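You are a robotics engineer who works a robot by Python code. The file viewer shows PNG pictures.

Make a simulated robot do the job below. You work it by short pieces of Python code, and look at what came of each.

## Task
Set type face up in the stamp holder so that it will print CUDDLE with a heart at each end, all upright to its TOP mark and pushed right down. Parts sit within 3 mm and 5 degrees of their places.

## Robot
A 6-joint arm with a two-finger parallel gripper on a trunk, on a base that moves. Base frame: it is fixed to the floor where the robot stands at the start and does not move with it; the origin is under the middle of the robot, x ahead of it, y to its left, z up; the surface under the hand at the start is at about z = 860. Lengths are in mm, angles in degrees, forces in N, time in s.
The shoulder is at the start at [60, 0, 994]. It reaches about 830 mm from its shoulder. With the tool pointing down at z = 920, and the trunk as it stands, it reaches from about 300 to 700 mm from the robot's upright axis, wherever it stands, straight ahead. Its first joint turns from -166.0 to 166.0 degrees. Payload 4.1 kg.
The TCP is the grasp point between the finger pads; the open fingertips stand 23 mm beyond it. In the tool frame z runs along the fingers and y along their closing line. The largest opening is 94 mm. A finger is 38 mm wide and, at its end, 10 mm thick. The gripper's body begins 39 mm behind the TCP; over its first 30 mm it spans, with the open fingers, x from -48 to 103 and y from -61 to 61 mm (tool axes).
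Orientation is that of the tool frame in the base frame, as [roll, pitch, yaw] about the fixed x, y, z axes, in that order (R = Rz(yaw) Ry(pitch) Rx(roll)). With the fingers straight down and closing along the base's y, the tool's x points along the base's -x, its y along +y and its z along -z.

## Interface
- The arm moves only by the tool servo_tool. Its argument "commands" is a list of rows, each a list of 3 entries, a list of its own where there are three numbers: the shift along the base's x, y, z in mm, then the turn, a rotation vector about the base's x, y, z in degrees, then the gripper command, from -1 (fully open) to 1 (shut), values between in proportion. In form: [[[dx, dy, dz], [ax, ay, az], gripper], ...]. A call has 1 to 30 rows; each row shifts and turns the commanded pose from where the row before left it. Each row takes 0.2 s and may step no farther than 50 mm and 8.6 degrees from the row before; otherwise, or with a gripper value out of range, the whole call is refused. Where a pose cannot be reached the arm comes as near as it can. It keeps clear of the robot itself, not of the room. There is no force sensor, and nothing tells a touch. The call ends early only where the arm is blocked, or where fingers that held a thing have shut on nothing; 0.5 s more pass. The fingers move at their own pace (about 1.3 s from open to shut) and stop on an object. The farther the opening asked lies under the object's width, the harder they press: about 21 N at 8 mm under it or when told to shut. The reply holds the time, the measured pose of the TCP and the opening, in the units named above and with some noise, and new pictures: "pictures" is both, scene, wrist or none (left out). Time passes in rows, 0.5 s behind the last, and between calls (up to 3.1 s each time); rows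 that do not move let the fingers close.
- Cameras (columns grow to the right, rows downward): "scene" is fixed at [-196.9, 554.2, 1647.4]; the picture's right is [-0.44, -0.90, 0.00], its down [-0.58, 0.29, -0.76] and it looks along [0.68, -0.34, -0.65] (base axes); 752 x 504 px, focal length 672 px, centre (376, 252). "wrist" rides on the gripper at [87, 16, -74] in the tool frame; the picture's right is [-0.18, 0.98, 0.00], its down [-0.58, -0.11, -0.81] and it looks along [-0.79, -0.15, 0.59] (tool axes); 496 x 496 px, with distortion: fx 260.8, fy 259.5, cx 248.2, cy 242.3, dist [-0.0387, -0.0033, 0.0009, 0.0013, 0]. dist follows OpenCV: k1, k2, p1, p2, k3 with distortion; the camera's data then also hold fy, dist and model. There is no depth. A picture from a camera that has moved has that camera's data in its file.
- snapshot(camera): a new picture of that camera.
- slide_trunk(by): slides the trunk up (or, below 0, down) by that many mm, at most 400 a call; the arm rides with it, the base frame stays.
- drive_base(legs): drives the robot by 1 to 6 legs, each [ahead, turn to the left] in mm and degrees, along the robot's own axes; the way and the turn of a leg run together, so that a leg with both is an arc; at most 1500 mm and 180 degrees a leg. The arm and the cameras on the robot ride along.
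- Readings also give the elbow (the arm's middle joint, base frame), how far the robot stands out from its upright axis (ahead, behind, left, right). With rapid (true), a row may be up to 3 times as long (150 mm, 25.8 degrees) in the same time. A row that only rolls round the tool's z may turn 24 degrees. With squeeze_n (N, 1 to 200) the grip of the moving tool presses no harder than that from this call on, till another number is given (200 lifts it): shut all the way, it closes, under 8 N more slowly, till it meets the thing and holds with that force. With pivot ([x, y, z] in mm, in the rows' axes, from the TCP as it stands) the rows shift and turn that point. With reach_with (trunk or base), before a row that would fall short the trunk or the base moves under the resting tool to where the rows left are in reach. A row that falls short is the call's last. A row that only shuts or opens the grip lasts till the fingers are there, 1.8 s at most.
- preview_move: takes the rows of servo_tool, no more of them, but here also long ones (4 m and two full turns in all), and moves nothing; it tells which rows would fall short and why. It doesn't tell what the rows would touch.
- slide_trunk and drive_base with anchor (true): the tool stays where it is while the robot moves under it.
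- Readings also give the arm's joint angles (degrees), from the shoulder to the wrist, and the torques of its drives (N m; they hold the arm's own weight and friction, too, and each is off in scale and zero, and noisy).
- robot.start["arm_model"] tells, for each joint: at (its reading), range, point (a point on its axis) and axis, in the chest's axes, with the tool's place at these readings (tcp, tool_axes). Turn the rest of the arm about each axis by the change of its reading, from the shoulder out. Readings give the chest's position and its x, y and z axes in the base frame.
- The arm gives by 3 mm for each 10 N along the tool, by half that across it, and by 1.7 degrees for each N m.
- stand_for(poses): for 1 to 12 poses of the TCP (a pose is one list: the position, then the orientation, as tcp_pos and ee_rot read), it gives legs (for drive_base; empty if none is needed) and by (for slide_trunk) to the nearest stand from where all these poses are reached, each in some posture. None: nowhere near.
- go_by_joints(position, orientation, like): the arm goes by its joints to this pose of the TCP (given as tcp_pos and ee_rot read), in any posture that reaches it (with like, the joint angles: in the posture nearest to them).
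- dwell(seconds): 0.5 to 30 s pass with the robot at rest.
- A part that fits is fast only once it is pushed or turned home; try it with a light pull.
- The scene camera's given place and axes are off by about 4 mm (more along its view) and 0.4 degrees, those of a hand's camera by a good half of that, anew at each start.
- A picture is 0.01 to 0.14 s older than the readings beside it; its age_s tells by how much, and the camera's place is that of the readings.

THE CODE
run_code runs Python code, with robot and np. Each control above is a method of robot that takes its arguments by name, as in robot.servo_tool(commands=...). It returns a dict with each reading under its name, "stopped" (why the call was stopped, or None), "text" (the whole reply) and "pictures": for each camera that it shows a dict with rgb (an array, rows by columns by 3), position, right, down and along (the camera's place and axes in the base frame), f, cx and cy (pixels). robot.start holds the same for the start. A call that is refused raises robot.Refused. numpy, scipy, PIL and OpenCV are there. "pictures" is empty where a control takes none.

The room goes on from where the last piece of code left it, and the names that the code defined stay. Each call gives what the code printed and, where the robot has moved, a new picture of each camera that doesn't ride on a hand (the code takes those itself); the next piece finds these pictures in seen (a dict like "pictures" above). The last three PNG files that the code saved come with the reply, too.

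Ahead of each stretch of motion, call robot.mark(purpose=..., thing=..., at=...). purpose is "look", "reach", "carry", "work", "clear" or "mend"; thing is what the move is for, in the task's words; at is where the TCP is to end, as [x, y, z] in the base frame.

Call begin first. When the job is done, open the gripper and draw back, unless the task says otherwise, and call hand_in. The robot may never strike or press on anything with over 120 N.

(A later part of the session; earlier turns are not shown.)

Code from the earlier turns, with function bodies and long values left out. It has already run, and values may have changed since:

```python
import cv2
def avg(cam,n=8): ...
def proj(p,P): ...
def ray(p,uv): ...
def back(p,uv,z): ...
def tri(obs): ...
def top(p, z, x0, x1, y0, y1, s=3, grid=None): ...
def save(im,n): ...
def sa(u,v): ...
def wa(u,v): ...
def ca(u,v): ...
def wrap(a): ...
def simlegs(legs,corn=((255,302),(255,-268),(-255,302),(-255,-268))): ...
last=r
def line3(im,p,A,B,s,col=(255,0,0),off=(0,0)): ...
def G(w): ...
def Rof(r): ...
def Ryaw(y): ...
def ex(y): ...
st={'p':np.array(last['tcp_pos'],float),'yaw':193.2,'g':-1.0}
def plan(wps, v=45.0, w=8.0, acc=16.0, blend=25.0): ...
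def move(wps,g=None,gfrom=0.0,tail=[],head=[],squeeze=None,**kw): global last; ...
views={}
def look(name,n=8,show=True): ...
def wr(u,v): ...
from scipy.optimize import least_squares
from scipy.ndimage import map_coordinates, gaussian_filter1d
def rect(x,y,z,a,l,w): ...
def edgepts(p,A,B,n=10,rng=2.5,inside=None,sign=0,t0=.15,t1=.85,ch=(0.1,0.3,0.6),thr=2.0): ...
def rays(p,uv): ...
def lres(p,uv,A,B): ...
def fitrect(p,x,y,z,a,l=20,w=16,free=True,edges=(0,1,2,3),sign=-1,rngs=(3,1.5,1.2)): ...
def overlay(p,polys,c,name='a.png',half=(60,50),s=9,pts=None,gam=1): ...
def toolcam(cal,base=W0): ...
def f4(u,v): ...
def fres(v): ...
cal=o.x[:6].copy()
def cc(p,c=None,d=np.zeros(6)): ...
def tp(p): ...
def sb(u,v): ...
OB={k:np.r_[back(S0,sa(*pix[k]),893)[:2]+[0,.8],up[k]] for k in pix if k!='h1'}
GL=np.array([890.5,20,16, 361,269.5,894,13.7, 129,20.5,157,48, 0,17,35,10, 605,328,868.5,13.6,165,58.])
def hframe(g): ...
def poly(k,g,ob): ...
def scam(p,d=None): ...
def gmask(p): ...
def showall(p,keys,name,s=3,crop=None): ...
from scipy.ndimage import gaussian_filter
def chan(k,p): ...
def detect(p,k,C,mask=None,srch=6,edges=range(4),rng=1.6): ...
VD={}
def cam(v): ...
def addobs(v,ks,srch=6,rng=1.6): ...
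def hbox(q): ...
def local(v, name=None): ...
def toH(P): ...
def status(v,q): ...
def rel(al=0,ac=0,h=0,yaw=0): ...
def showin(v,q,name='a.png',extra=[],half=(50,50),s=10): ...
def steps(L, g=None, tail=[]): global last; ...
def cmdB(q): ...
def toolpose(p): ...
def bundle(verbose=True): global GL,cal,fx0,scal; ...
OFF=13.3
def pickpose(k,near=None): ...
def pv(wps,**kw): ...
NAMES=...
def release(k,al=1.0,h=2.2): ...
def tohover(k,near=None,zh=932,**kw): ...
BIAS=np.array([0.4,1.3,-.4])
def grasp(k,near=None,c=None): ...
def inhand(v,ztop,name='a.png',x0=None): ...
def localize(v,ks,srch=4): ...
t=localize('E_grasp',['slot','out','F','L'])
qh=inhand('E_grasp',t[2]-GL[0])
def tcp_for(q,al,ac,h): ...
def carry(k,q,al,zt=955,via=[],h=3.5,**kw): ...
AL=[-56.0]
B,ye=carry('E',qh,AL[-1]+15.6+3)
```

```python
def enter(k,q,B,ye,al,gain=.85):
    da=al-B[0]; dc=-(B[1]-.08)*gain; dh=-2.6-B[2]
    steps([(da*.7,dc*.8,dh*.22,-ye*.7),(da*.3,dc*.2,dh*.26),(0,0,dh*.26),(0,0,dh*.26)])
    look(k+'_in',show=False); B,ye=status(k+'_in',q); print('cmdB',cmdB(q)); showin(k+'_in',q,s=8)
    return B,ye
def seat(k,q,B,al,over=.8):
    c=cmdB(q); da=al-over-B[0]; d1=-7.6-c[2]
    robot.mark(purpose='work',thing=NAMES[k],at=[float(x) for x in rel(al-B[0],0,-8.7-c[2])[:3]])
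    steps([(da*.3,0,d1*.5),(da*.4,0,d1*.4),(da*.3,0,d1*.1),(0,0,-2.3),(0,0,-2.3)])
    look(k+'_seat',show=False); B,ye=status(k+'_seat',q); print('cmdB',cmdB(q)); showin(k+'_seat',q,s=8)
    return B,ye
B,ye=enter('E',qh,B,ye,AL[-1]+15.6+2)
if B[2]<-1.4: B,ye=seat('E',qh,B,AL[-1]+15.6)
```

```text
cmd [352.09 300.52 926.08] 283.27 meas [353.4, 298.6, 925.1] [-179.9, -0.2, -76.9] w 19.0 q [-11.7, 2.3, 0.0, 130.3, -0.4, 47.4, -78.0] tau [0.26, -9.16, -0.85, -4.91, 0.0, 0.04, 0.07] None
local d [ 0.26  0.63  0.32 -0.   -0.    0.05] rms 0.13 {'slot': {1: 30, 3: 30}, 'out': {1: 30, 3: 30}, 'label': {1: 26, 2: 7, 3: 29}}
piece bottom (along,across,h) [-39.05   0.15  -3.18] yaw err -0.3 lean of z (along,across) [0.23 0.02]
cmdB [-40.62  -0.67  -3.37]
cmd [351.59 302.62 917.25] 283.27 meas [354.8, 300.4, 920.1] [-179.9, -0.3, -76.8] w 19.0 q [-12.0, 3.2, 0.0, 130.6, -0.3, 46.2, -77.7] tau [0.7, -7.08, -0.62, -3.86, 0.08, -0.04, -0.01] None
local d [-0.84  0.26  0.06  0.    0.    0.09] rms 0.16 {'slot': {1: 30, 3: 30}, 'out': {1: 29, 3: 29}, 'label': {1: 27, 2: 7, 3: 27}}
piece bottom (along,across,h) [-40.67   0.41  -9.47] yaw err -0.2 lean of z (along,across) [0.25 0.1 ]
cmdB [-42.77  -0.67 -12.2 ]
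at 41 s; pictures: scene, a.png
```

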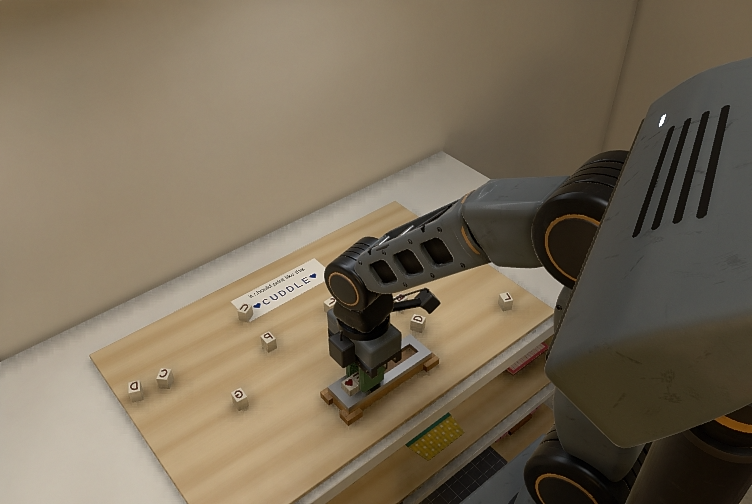

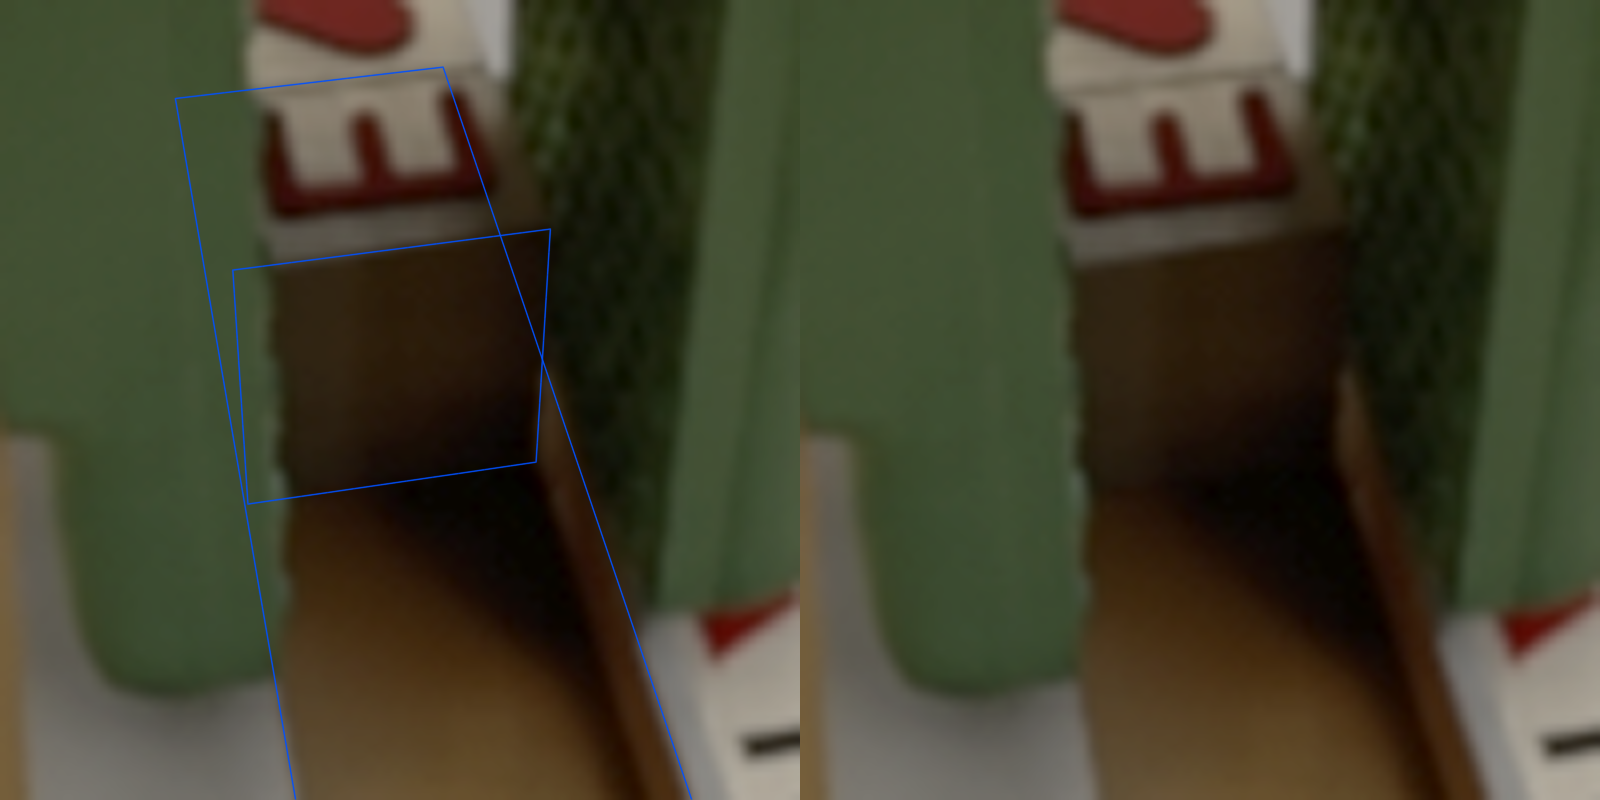

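```python
def eff(B): return B[0]+(-8.7-B[2])*1.05
AL.append(eff(B)); print(AL)
OFF=14.0; BIAS=np.array([0,1.3,-.4])
release('E',.6,2.6)
tohover('L')
```

```text
[-56.0, np.float64(-39.85471078017618)]
cmd [351.73 302.04 919.85] 283.27 meas [352.6, 302.0, 921.2] [-179.9, -0.3, -76.8] w 35.9 q [-12.0, 3.0, 0.0, 130.6, -0.3, 46.4, -77.7] tau [0.61, -9.1, -0.67, -5.07, -0.04, 0.14, 0.0] None
11 rows cmd [402.08  10.34 932.  ] 259.45 meas [402.9, 9.3, 933.7] [179.7, -0.1, -100.6] w 35.9 q [37.7, 10.3, 0.0, 118.8, -0.2, 51.1, -103.7] tau [0.07, -11.57, -0.51, -5.01, -0.1, 0.02, 0.11]
(array([403.29,   9.18, 933.87]), array([179.76,  -0.15, 259.35]))
at 45 s; pictures: scene, w.png, a.png
```

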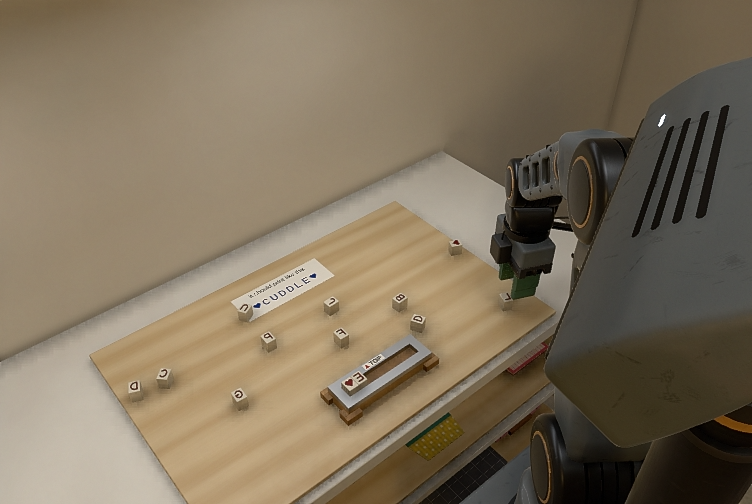

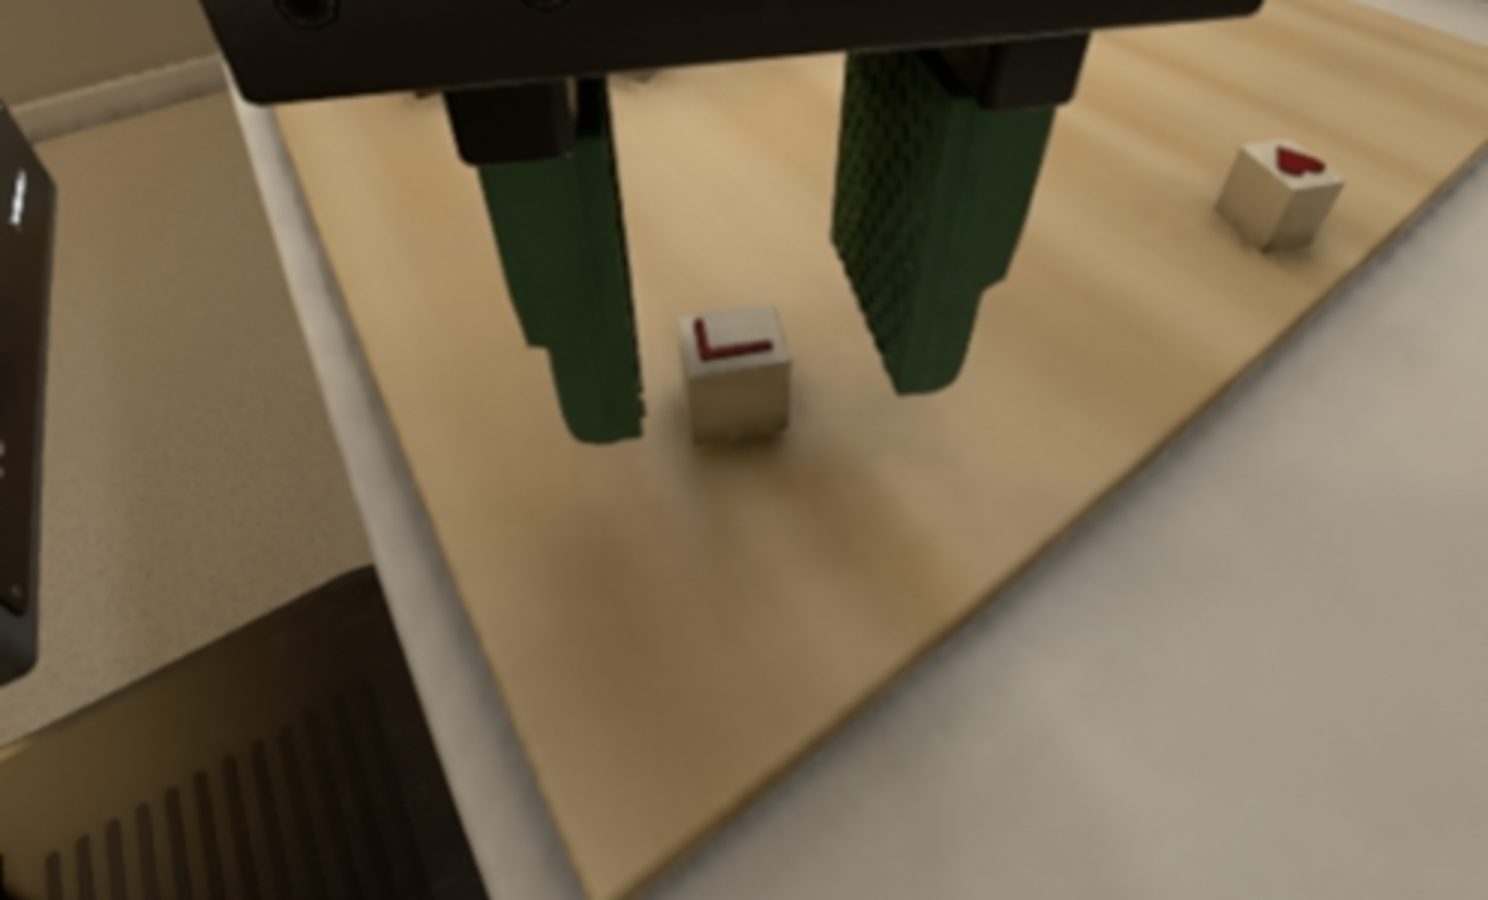

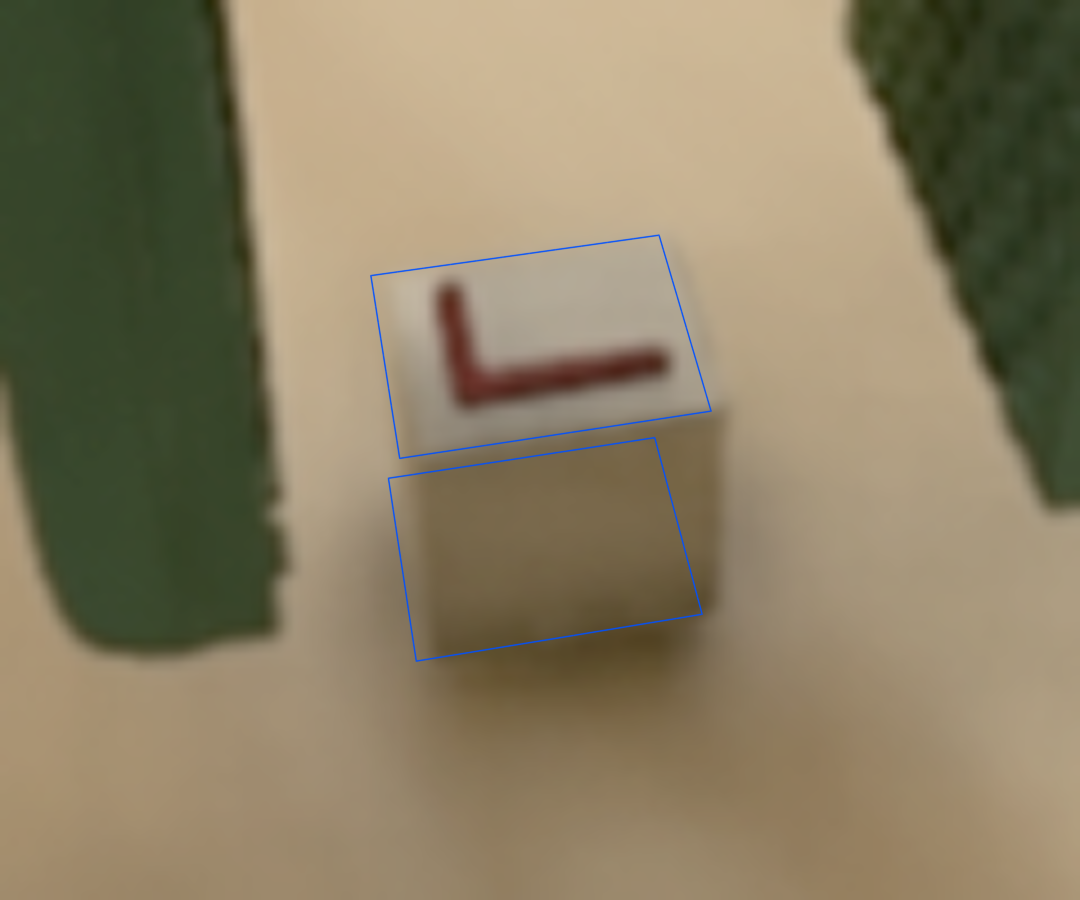

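```python
def grasp(k,near=None,d=(0,0)):
    t,yaw=pickpose(k,near)
    t=t+BIAS+[d[0],d[1],0]; t[2]+=GL[0]+12.7
    move([[*t,yaw]],v=20,acc=9,tail=[G(9)])
    p=look(k+'_grasp',show=False); print(tp(p))
    zt=toolpose(p)[0][2]-GL[0]
    return inhand(k+'_grasp',zt,'b.png')
qh=grasp('L',d=(.5,0))
if 18.3<last['gripper_width']<19.8 and -16<qh[0]<-11: B,ye=carry('L',qh,AL[-1]+15.6+3)
```

```text
5 rows cmd [402.58  11.64 903.28] 259.45 meas [403.3, 11.3, 903.3] [179.7, -0.1, -100.6] w 19.0 q [37.3, 13.6, 0.0, 120.5, -0.2, 46.1, -103.3] tau [0.5, -11.4, -0.62, -4.75, -0.04, 0.03, 0.07]
(array([403.83,  11.86, 903.97]), array([179.69,  -0.08, 259.38]))
inhand -12.399999999999935 [-11.98   0.    12.98   0.  ] [(10, -0.11), (10, 0.64), (10, -0.04)]
10 rows cmd [357.09 282.62 931.72] 283.45 meas [359.3, 281.6, 934.0] [179.9, 0.0, -76.6] w 19.0 q [-8.1, 1.3, 0.0, 130.1, -0.1, 48.9, -82.0] tau [0.55, -8.57, -0.7, -5.08, 0.02, 0.05, 0.04]
local d [-0.94 -0.89 -0.12  0.    0.    0.23] rms 0.14 {'slot': {1: 30, 3: 30}, 'out': {1: 30, 3: 30}, 'label': {1: 18, 2: 6, 3: 10}}
piece bottom (along,across,h) [-20.35   0.97   4.61] yaw err 0.17 lean of z (along,across) [ 0.06 -0.2 ]
cmdB [-22.45  -0.     3.1 ]
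at 49 s; pictures: scene, b.png, w.png, a.png
```

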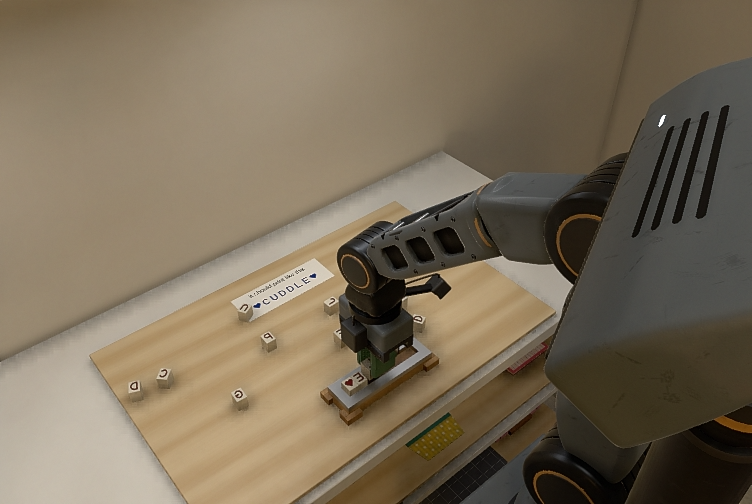

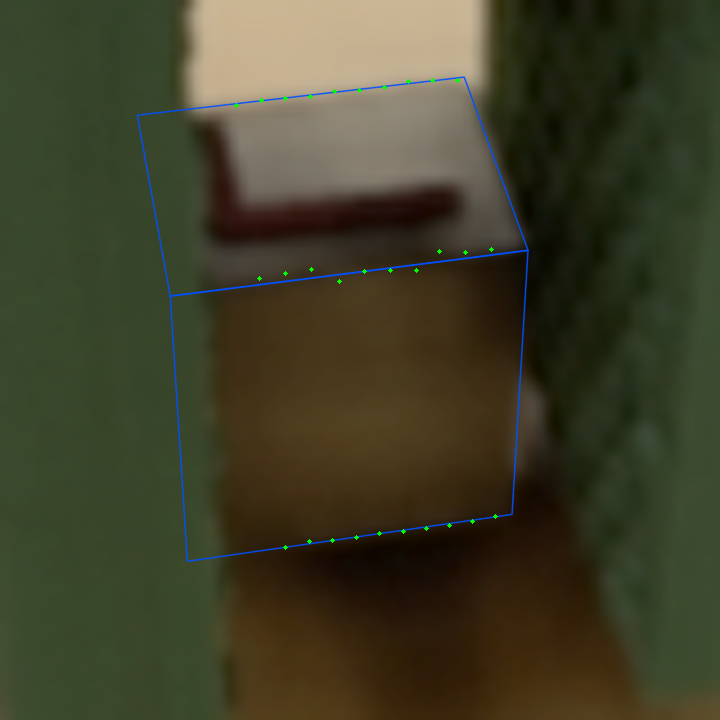

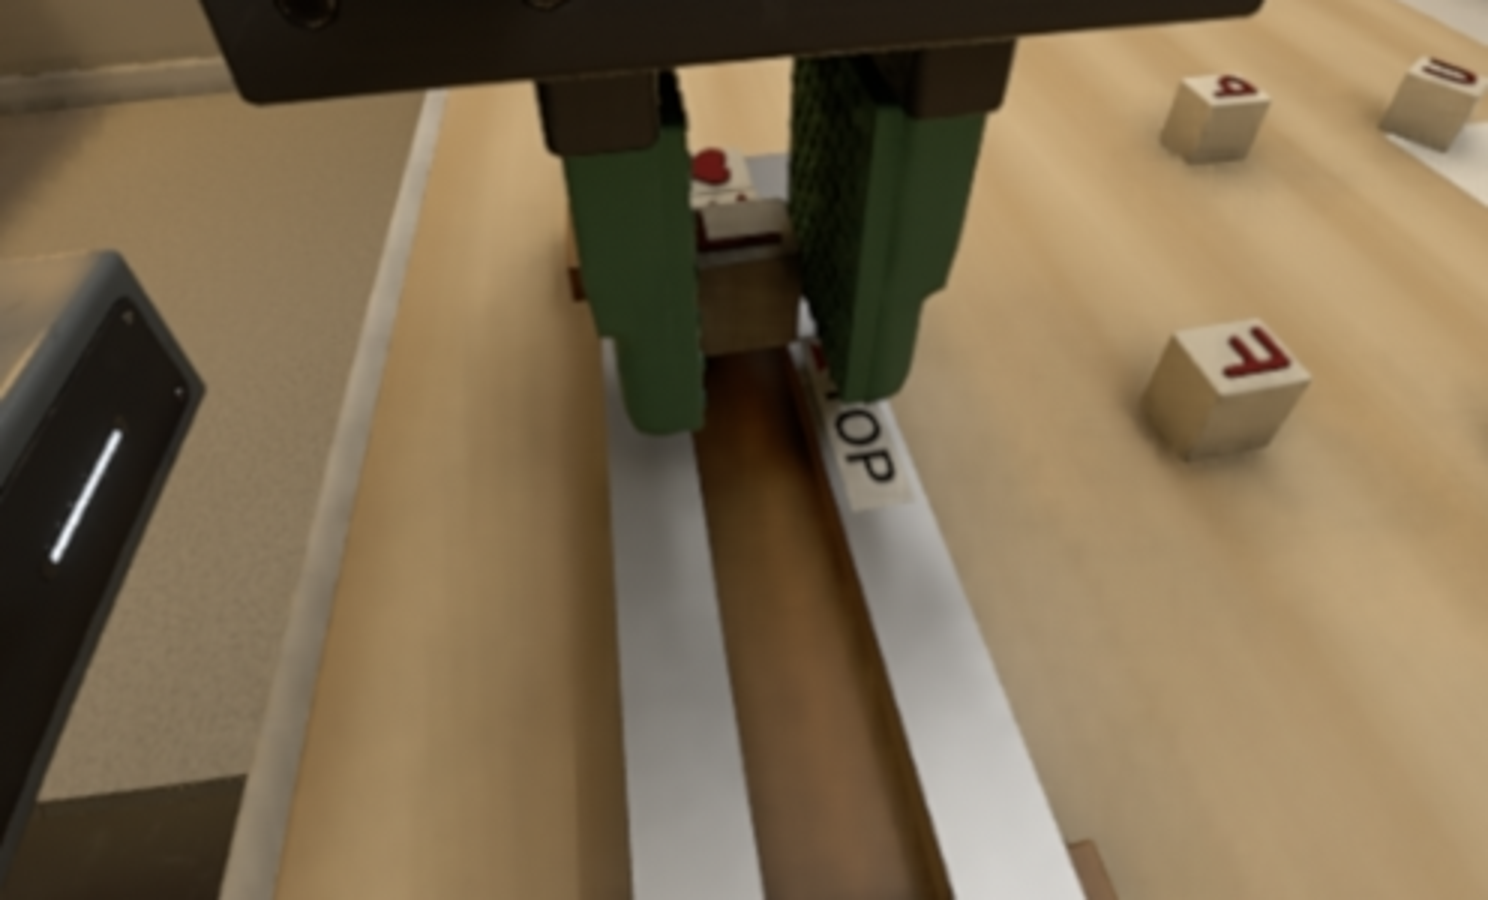

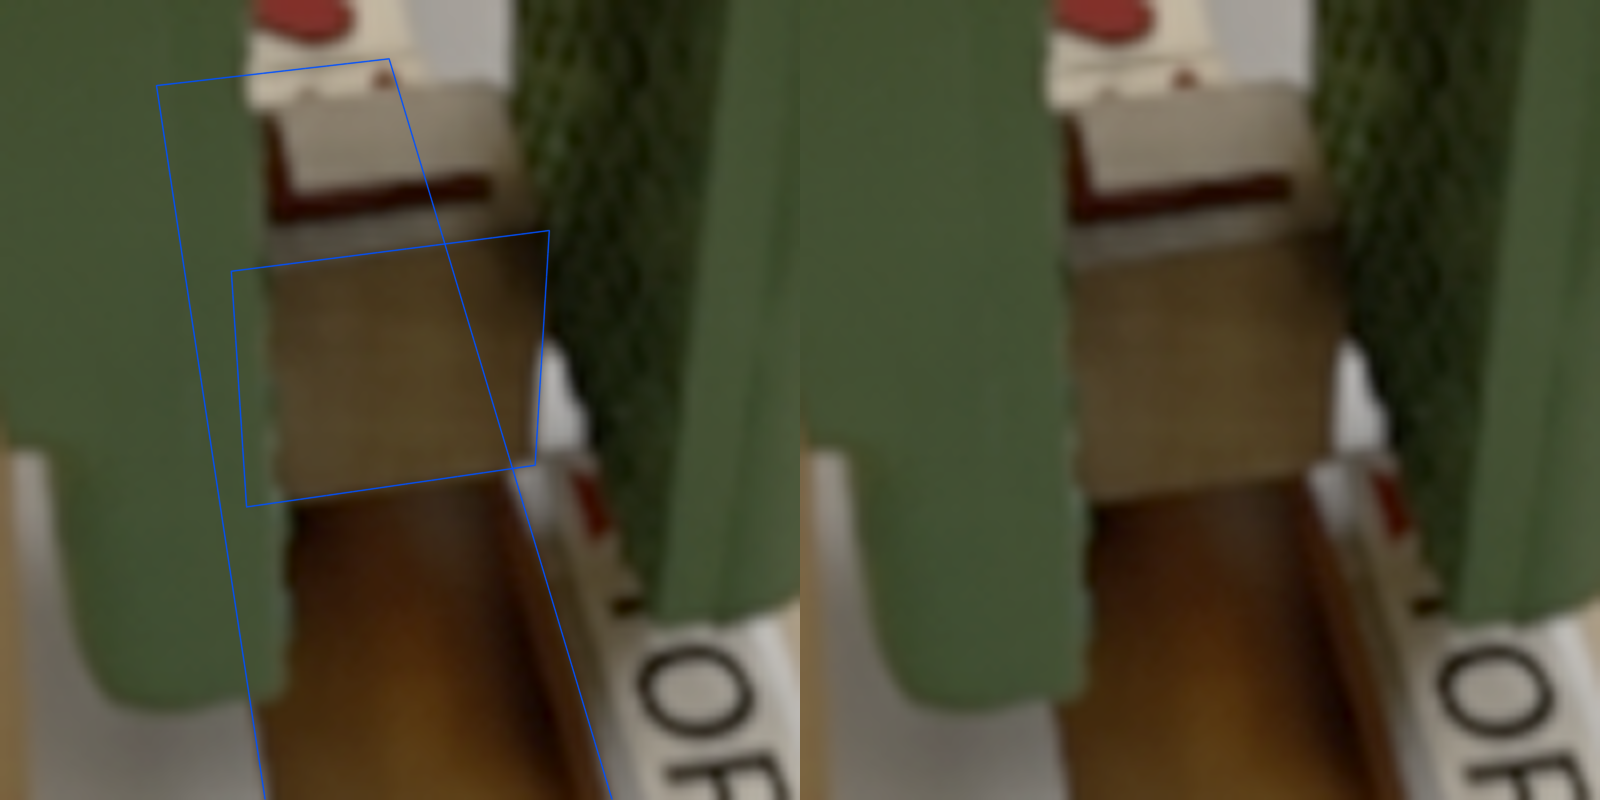

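```python
B,ye=enter('L',qh,B,ye,AL[-1]+15.6+2)
if B[2]<-1.4: B,ye=seat('L',qh,B,-56+2*15.6,over=1.0); print(eff(B))
```

```text
cmd [355.92 284.3  924.51] 283.33 meas [356.8, 281.6, 926.7] [179.8, 0.0, -76.6] w 19.0 q [-8.5, 2.0, 0.0, 130.7, -0.1, 47.6, -81.7] tau [0.65, -8.41, -0.35, -5.03, -0.06, -0.01, -0.01] None
local d [ 0.23  0.3  -0.6   0.    0.    0.18] rms 0.14 {'slot': {1: 30, 3: 27}, 'out': {1: 29, 3: 30}, 'label': {1: 8, 2: 6, 3: 8}}
piece bottom (along,across,h) [-22.04   0.22  -2.64] yaw err 0.14 lean of z (along,across) [ 0.05 -0.24]
cmdB [-24.36  -0.73  -4.11]
cmd [355.04 287.96 916.42] 283.33 meas [356.6, 285.0, 920.7] [180.0, -0.1, -76.7] w 19.0 q [-9.2, 2.8, 0.0, 131.1, -0.3, 46.2, -80.8] tau [-0.06, -8.07, -0.54, -3.49, 0.35, 0.17, 0.0] None
local d [-0.1   0.09 -0.69  0.    0.    0.08] rms 0.13 {'slot': {1: 30, 3: 13}, 'out': {1: 27, 3: 27}, 'label': {1: 7, 2: 7, 3: 8}}
piece bottom (along,across,h) [-25.06  -0.29  -8.86] yaw err -0.02 lean of z (along,across) [ 0.12 -0.05]
cmdB [-28.12  -0.73 -12.2 ]
-24.890937227462658
at 51 s; pictures: scene, a.png
```

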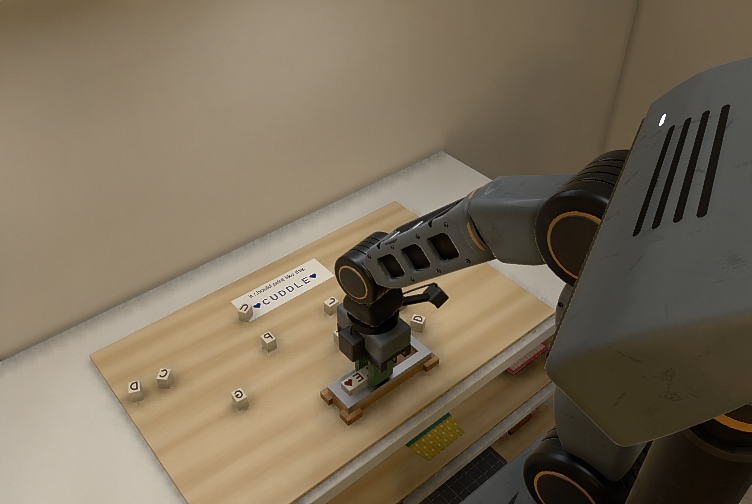

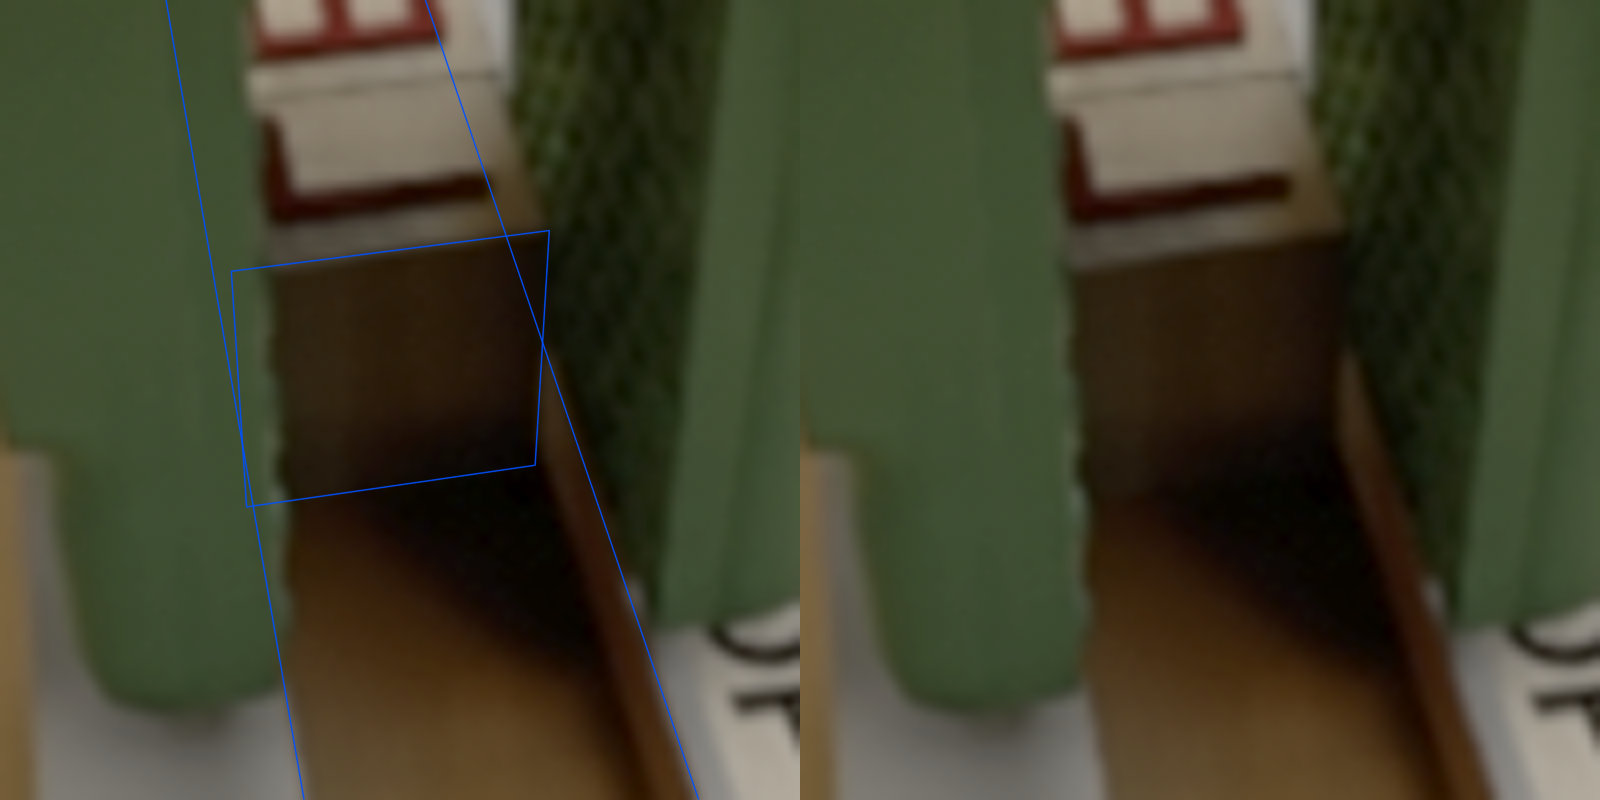

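```python
AL.append(eff(B))
def foot(k,off,w,near=None,size=60,s=7):
    o=OB[k]; yaw=o[2]-90; c=np.array([o[0],o[1],0]); t=c+off*ex(yaw)
    im=top(cam('S0'),GL[0],c[0]-size,c[0]+size,c[1]-size,c[1]+size,s)[:size*2*s-2,:size*2*s-2].copy()
    px=lambda P:np.round(np.c_[(c[1]+size-P[:,1])*s,(c[0]+size-P[:,0])*s]).astype(np.int32)
    for sg in(1,-1):
        P=np.array([t+a*ex(yaw)+sg*b*ex(yaw+90) for a,b in[(-19,9.5),(19,9.5),(19,w/2+10),(-19,w/2+10)]])
        cv2.polylines(im,[px(P)],True,(0,160,0),2)
    for kk in list(OB)+['out']: cv2.polylines(im,[px(poly(kk,GL,OB))],True,(0,0,255),1)
    return im
save(np.hstack([foot('D1',13,36),foot('D2',13,36)]),'a.png')
print(OB)
```

```text
{'h2': array([ 557.38,   25.67, -100.73]), 'L': array([404.65,  24.11, -10.55]), 'B': array([479.65, 177.94, -72.58]), 'D1': array([ 425.65,  174.7 , -139.33]), 'J': array([521.42, 280.29, -73.32]), 'E': array([347.84, 137.42, -83.94]), 'F': array([451.75, 294.34,  12.48]), 'P': array([493.69, 396.52,  12.47]), 'U': array([569.7 , 408.91, 134.16]), 'G': array([409.76, 468.86,   9.27]), 'C': array([493.56, 553.95, -32.22]), 'D2': array([489.53, 596.21,  -9.33])}
at 51 s; pictures: a.png
```

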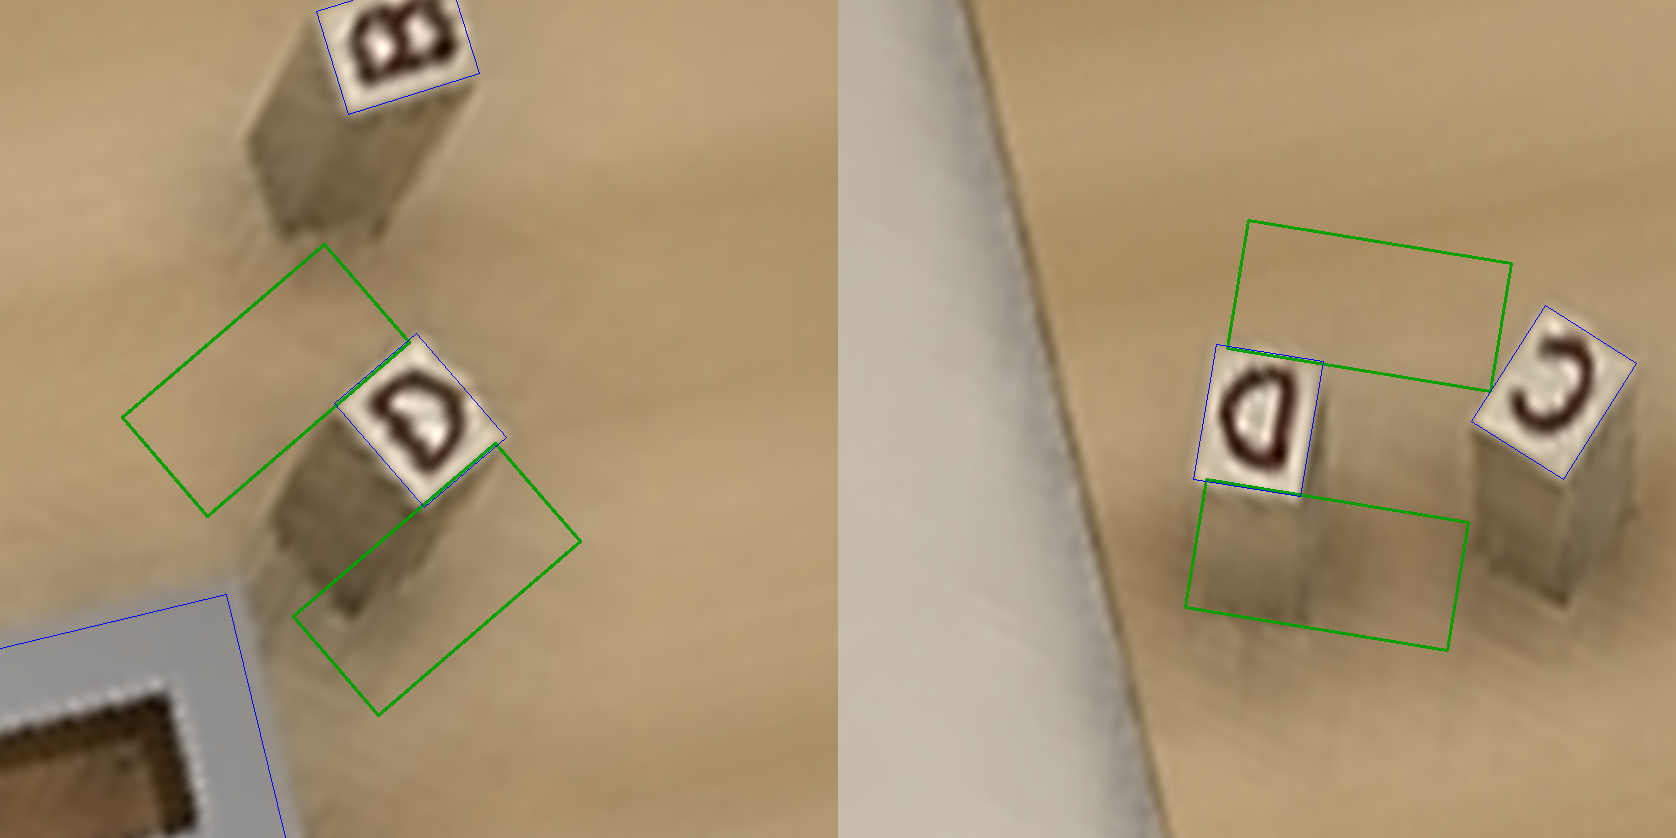

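```python
X,e=tri([(cam('S0'),sb(1290,388)),(cam('E_hover'),wr(501,355))]); print(X,e,toH(X))
X2,e=tri([(cam('S0'),sb(1166,470)),(cam('E_hover'),wr(364,412))]); print(X2,e,toH(X2))
c,u,v=hframe(GL)
p=cam('E_hover')
im=overlay(p,[rect(c[0],c[1],880.5,GL[6],GL[10]+18,GL[9]+18)],c+v*70+[0,0,-15],half=(60,60),s=9)
```

```text
[350.34 181.73 883.07] [array([-0.4, -1.9]), array([ 0.8, -4.8])] [ 86.08 -30.03 -11.36]
[343.14 206.25 881.27] [array([-0.1, -0.1]), array([ 0. , -0.4])] [ 60.56 -31.33 -13.17]
at 51 s; pictures: a.png
```

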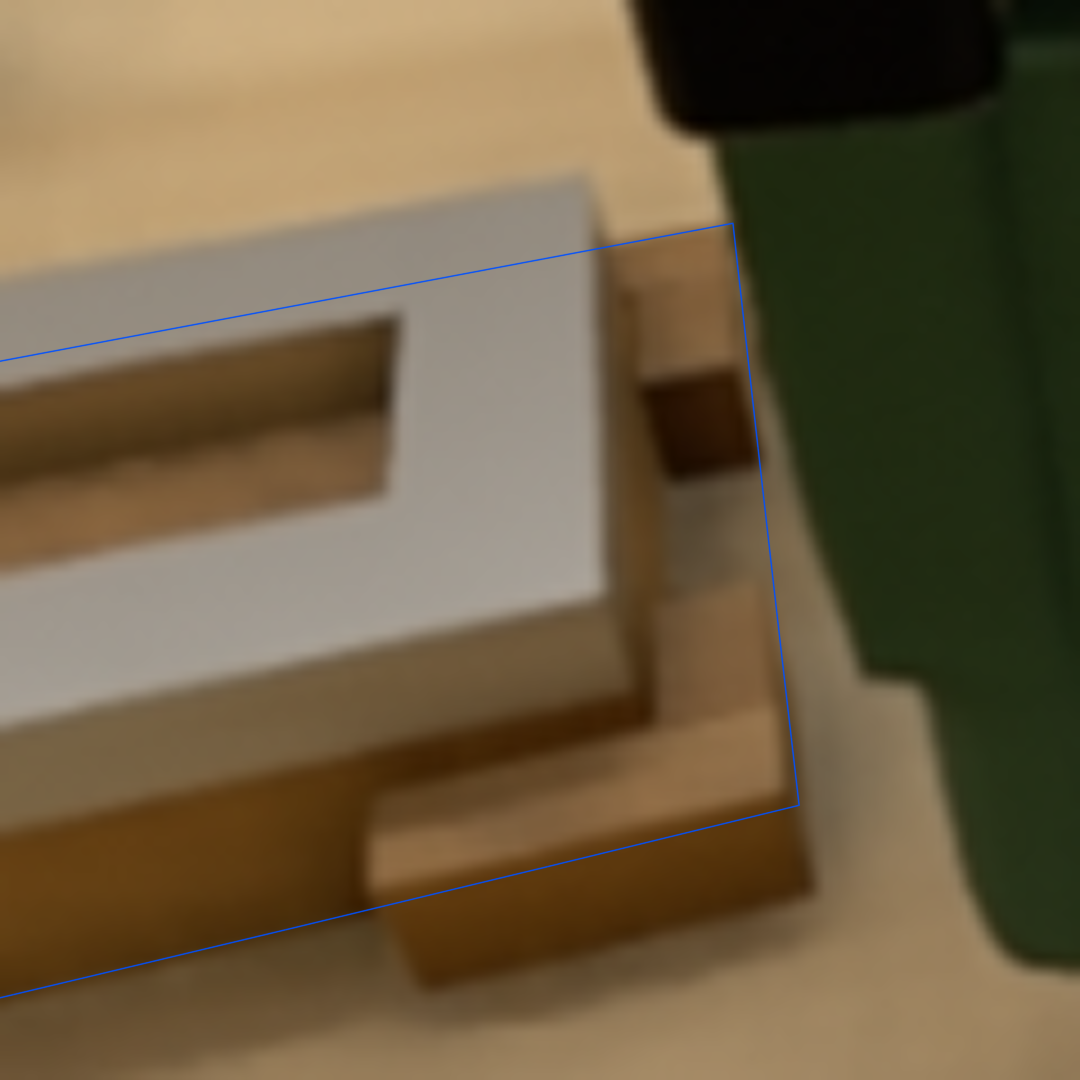

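```python
release('L',1.0,2.6)
OFF=13.0
tohover('D1',w=8.5)
```

```text
cmd [355.27 286.99 919.02] 283.33 meas [356.4, 285.3, 920.6] [180.0, -0.1, -76.6] w 36.0 q [-9.1, 2.8, 0.0, 131.2, -0.2, 46.2, -80.9] tau [0.61, -8.84, -0.81, -5.05, 0.04, 0.11, -0.03] None
22 rows cmd [417.18 184.56 932.  ] 130.67 meas [417.7, 183.9, 933.5] [-180.0, -0.1, 130.8] w 36.0 q [10.2, 7.3, 0.0, 122.7, 0.1, 50.1, 52.2] tau [0.08, -10.2, -0.63, -5.53, -0.05, 0.12, 0.09]
(array([417.61, 184.22, 933.98]), array([180.04,  -0.1 , 130.76]))
at 57 s; pictures: scene, w.png, a.png
```

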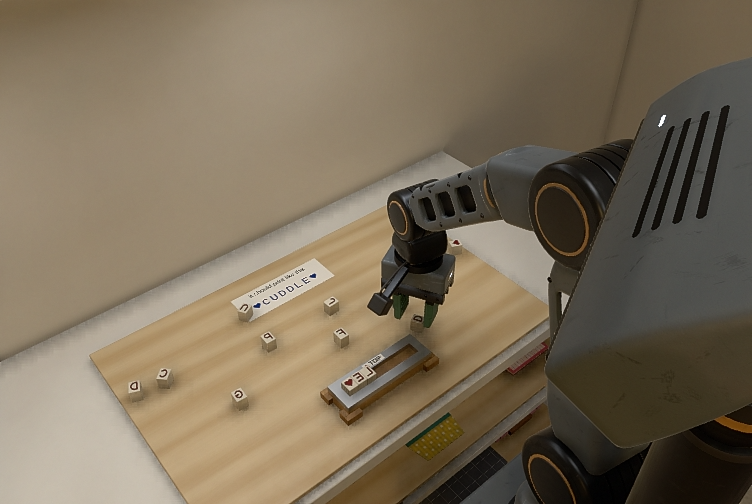

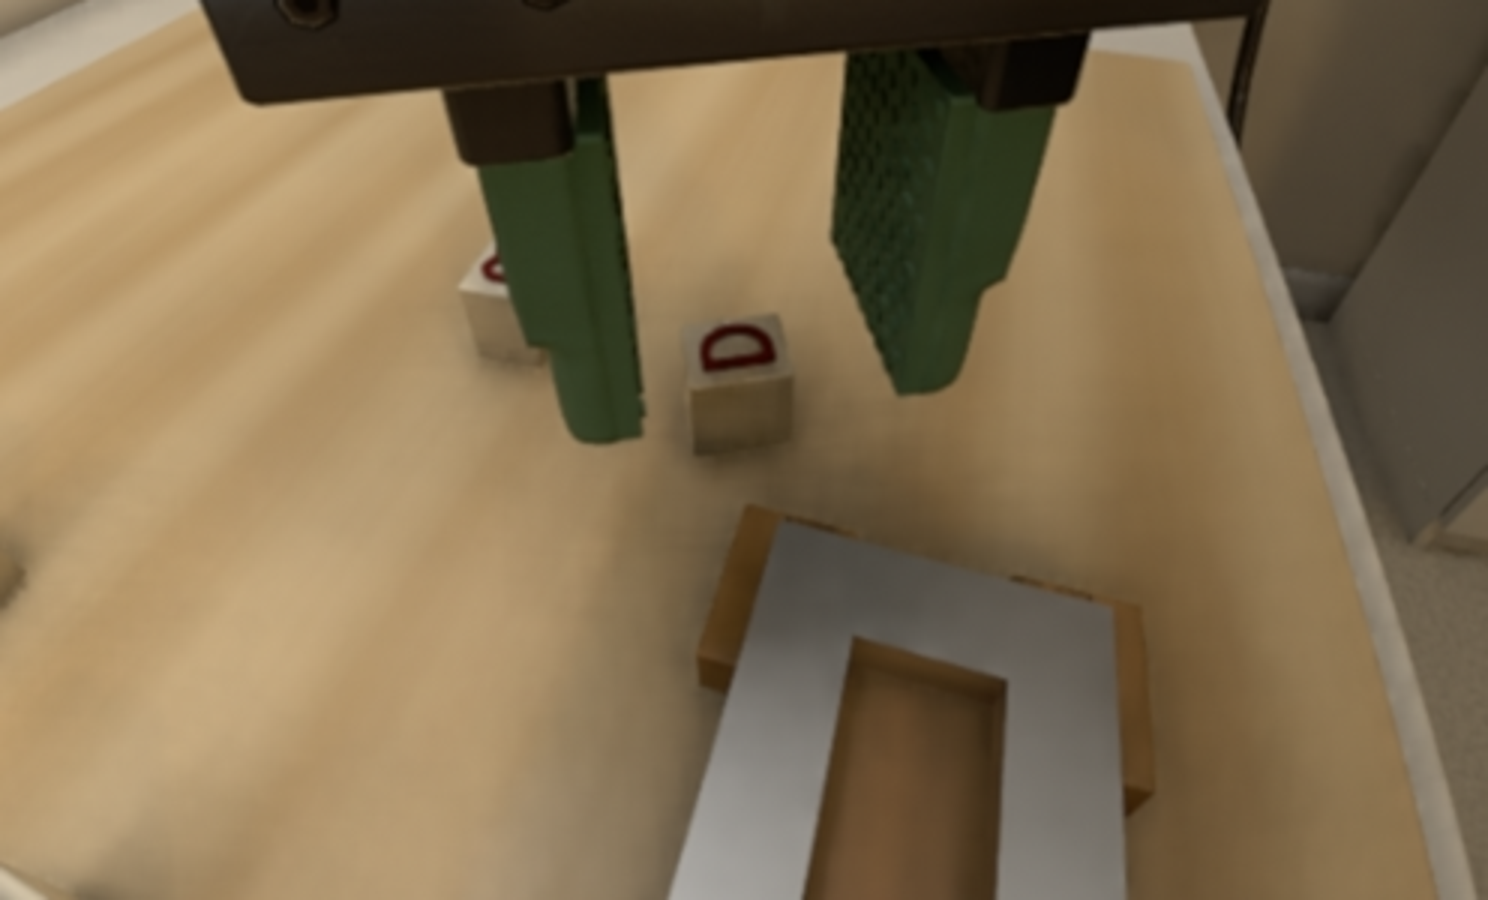

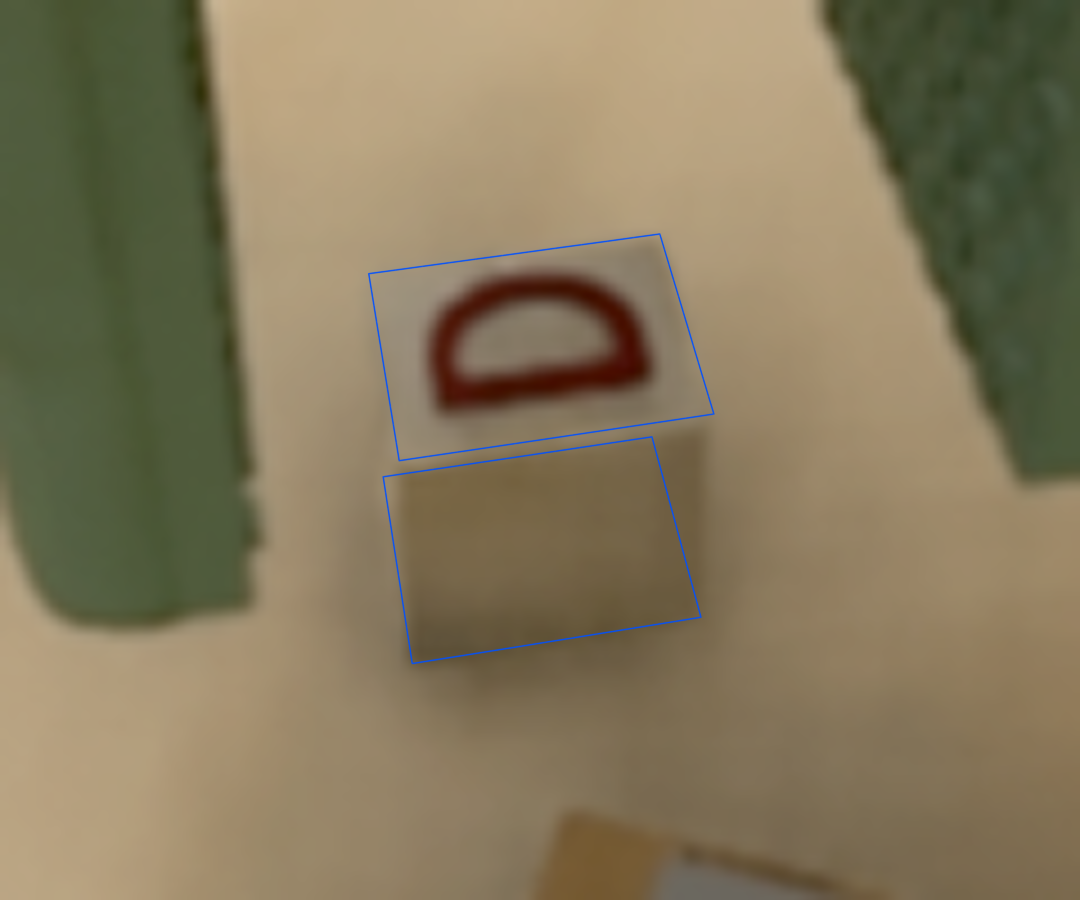

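```python
GLold=GL.copy();calold=cal.copy()
addobs('D1_hover',['slot','out'],3,1.5); bundle()
print([round(eff(status(k,q)[0]),2) for k,q in[('L_seat',qh)]])
def grasp(k,near=None,d=(0,0),dz=0):
    t,yaw=pickpose(k,near)
    t=t+BIAS+[d[0],d[1],0]; t[2]+=GL[0]+12.7+dz
    move([[*t,yaw]],v=20,acc=9,tail=[G(9)])
    p=look(k+'_grasp',show=False); print(tp(p))
    zt=toolpose(p)[0][2]-GL[0]
    return inhand(k+'_grasp',zt,'b.png')
qh=grasp('D1',d=(-.6,0),dz=2.5)
t=localize('D1_grasp',['slot','out']); qh=inhand('D1_grasp',t[2]-GL[0],'b.png')
if 18.3<last['gripper_width']<19.8 and -16<qh[0]<-11: B,ye=carry('D1',qh,AL[-1]+15.6+3,w=8.5)
```

```text
cal [ -0.61   0.63   1.63  -0.16  -0.11  -0.08  -0.88   0.67  -0.08  25.99
 -48.09  39.55  21.67] [0.23 0.15 0.46 0.04 0.06 0.06] 
scal [-3.24  1.09 -1.25  0.16 -0.13 -0.06] 
GL [890.74  19.6   15.5  359.65 272.68 894.16  13.46 128.78  20.42 155.54
  47.86   0.29  17.17  35.83  10.05 606.82 331.1  869.49  13.48 168.27
  59.39] 
sd [ 0.55  0.1   0.08  0.2   0.24  0.54  0.07  0.27  0.05  0.29  0.11  0.18
  0.04  0.1   0.04  2.13  8.7   0.64  0.09 17.89  0.21] bias [0.15 0.1 ]
D1_hover [-0.2  -0.61 -0.43 -0.02 -0.01  0.  ]
E_hover [ 0.13 -0.04  0.02  0.03 -0.02  0.01]
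W0 [-0.36  0.24  0.29  0.04  0.01 -0.  ]
W1 [-0.28 -0.48  0.16 -0.07  0.04 -0.01]
h1_grasp [-0.04  0.24 -0.36 -0.02  0.01  0.02]
h1_hover2 [-0.22  0.14 -0.17  0.01  0.01  0.  ]
h1_in [-0.32 -0.39  0.54  0.02 -0.   -0.02]
h1_low [ 0.33  0.01  0.47 -0.   -0.   -0.01]
h1_over [ 0.99  0.88 -0.51  0.01  0.    0.05]
local d [ 0.02  0.01 -0.58  0.    0.    0.09] rms 0.14 {'slot': {1: 30, 3: 13}, 'out': {1: 29, 3: 27}, 'label': {1: 7, 2: 7, 3: 8}}
piece bottom (along,across,h) [-24.75  -0.36  -8.49] yaw err -0.03 lean of z (along,across) [ 0.12 -0.05]
[np.float64(-24.97)]
5 rows cmd [416.75 186.05 905.54] 130.67 meas [417.6, 185.8, 906.9] [-179.9, -0.1, 130.8] w 19.0 q [9.9, 10.2, 0.0, 124.4, 0.1, 45.6, 52.4] tau [0.24, -10.71, -0.92, -4.85, 0.0, 0.12, 0.04]
(array([417.77, 185.75, 906.9 ]), array([180.08,  -0.15, 130.8 ]))
inhand -13.49999999999995 [-13.28   0.    16.16   0.  ] [(8, -0.89), (9, 0.41), (10, 0.02)]
localize [-1.12 -0.43  0.71 -0.01  0.01  0.04] 0.12 ['slot', 'out']
inhand -14.099999999999959 [-13.89   0.    16.87   0.  ] [(9, -0.65), (9, 0.59), (10, -0.05)]
22 rows cmd [361.14 266.46 935.34] 283.46 meas [360.7, 266.0, 936.7] [-180.0, -0.1, -76.5] w 19.1 q [-5.5, 0.0, 0.0, 130.7, -0.1, 49.2, -84.8] tau [0.08, -8.2, -0.7, -5.38, -0.09, 0.15, 0.08]
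local d [ 0.13 -0.75  0.08 -0.   -0.    0.1 ] rms 0.11 {'slot': {1: 30, 2: 19, 3: 16}, 'out': {1: 30, 2: 17, 3: 30}, 'label': {2: 5}}
piece bottom (along,across,h) [-6.75 -0.84  4.86] yaw err 0.1 lean of z (along,across) [0.11 0.12]
cmdB [-7.49  0.    3.1 ]
at 64 s; pictures: scene, b.png, w.png, a.png
```

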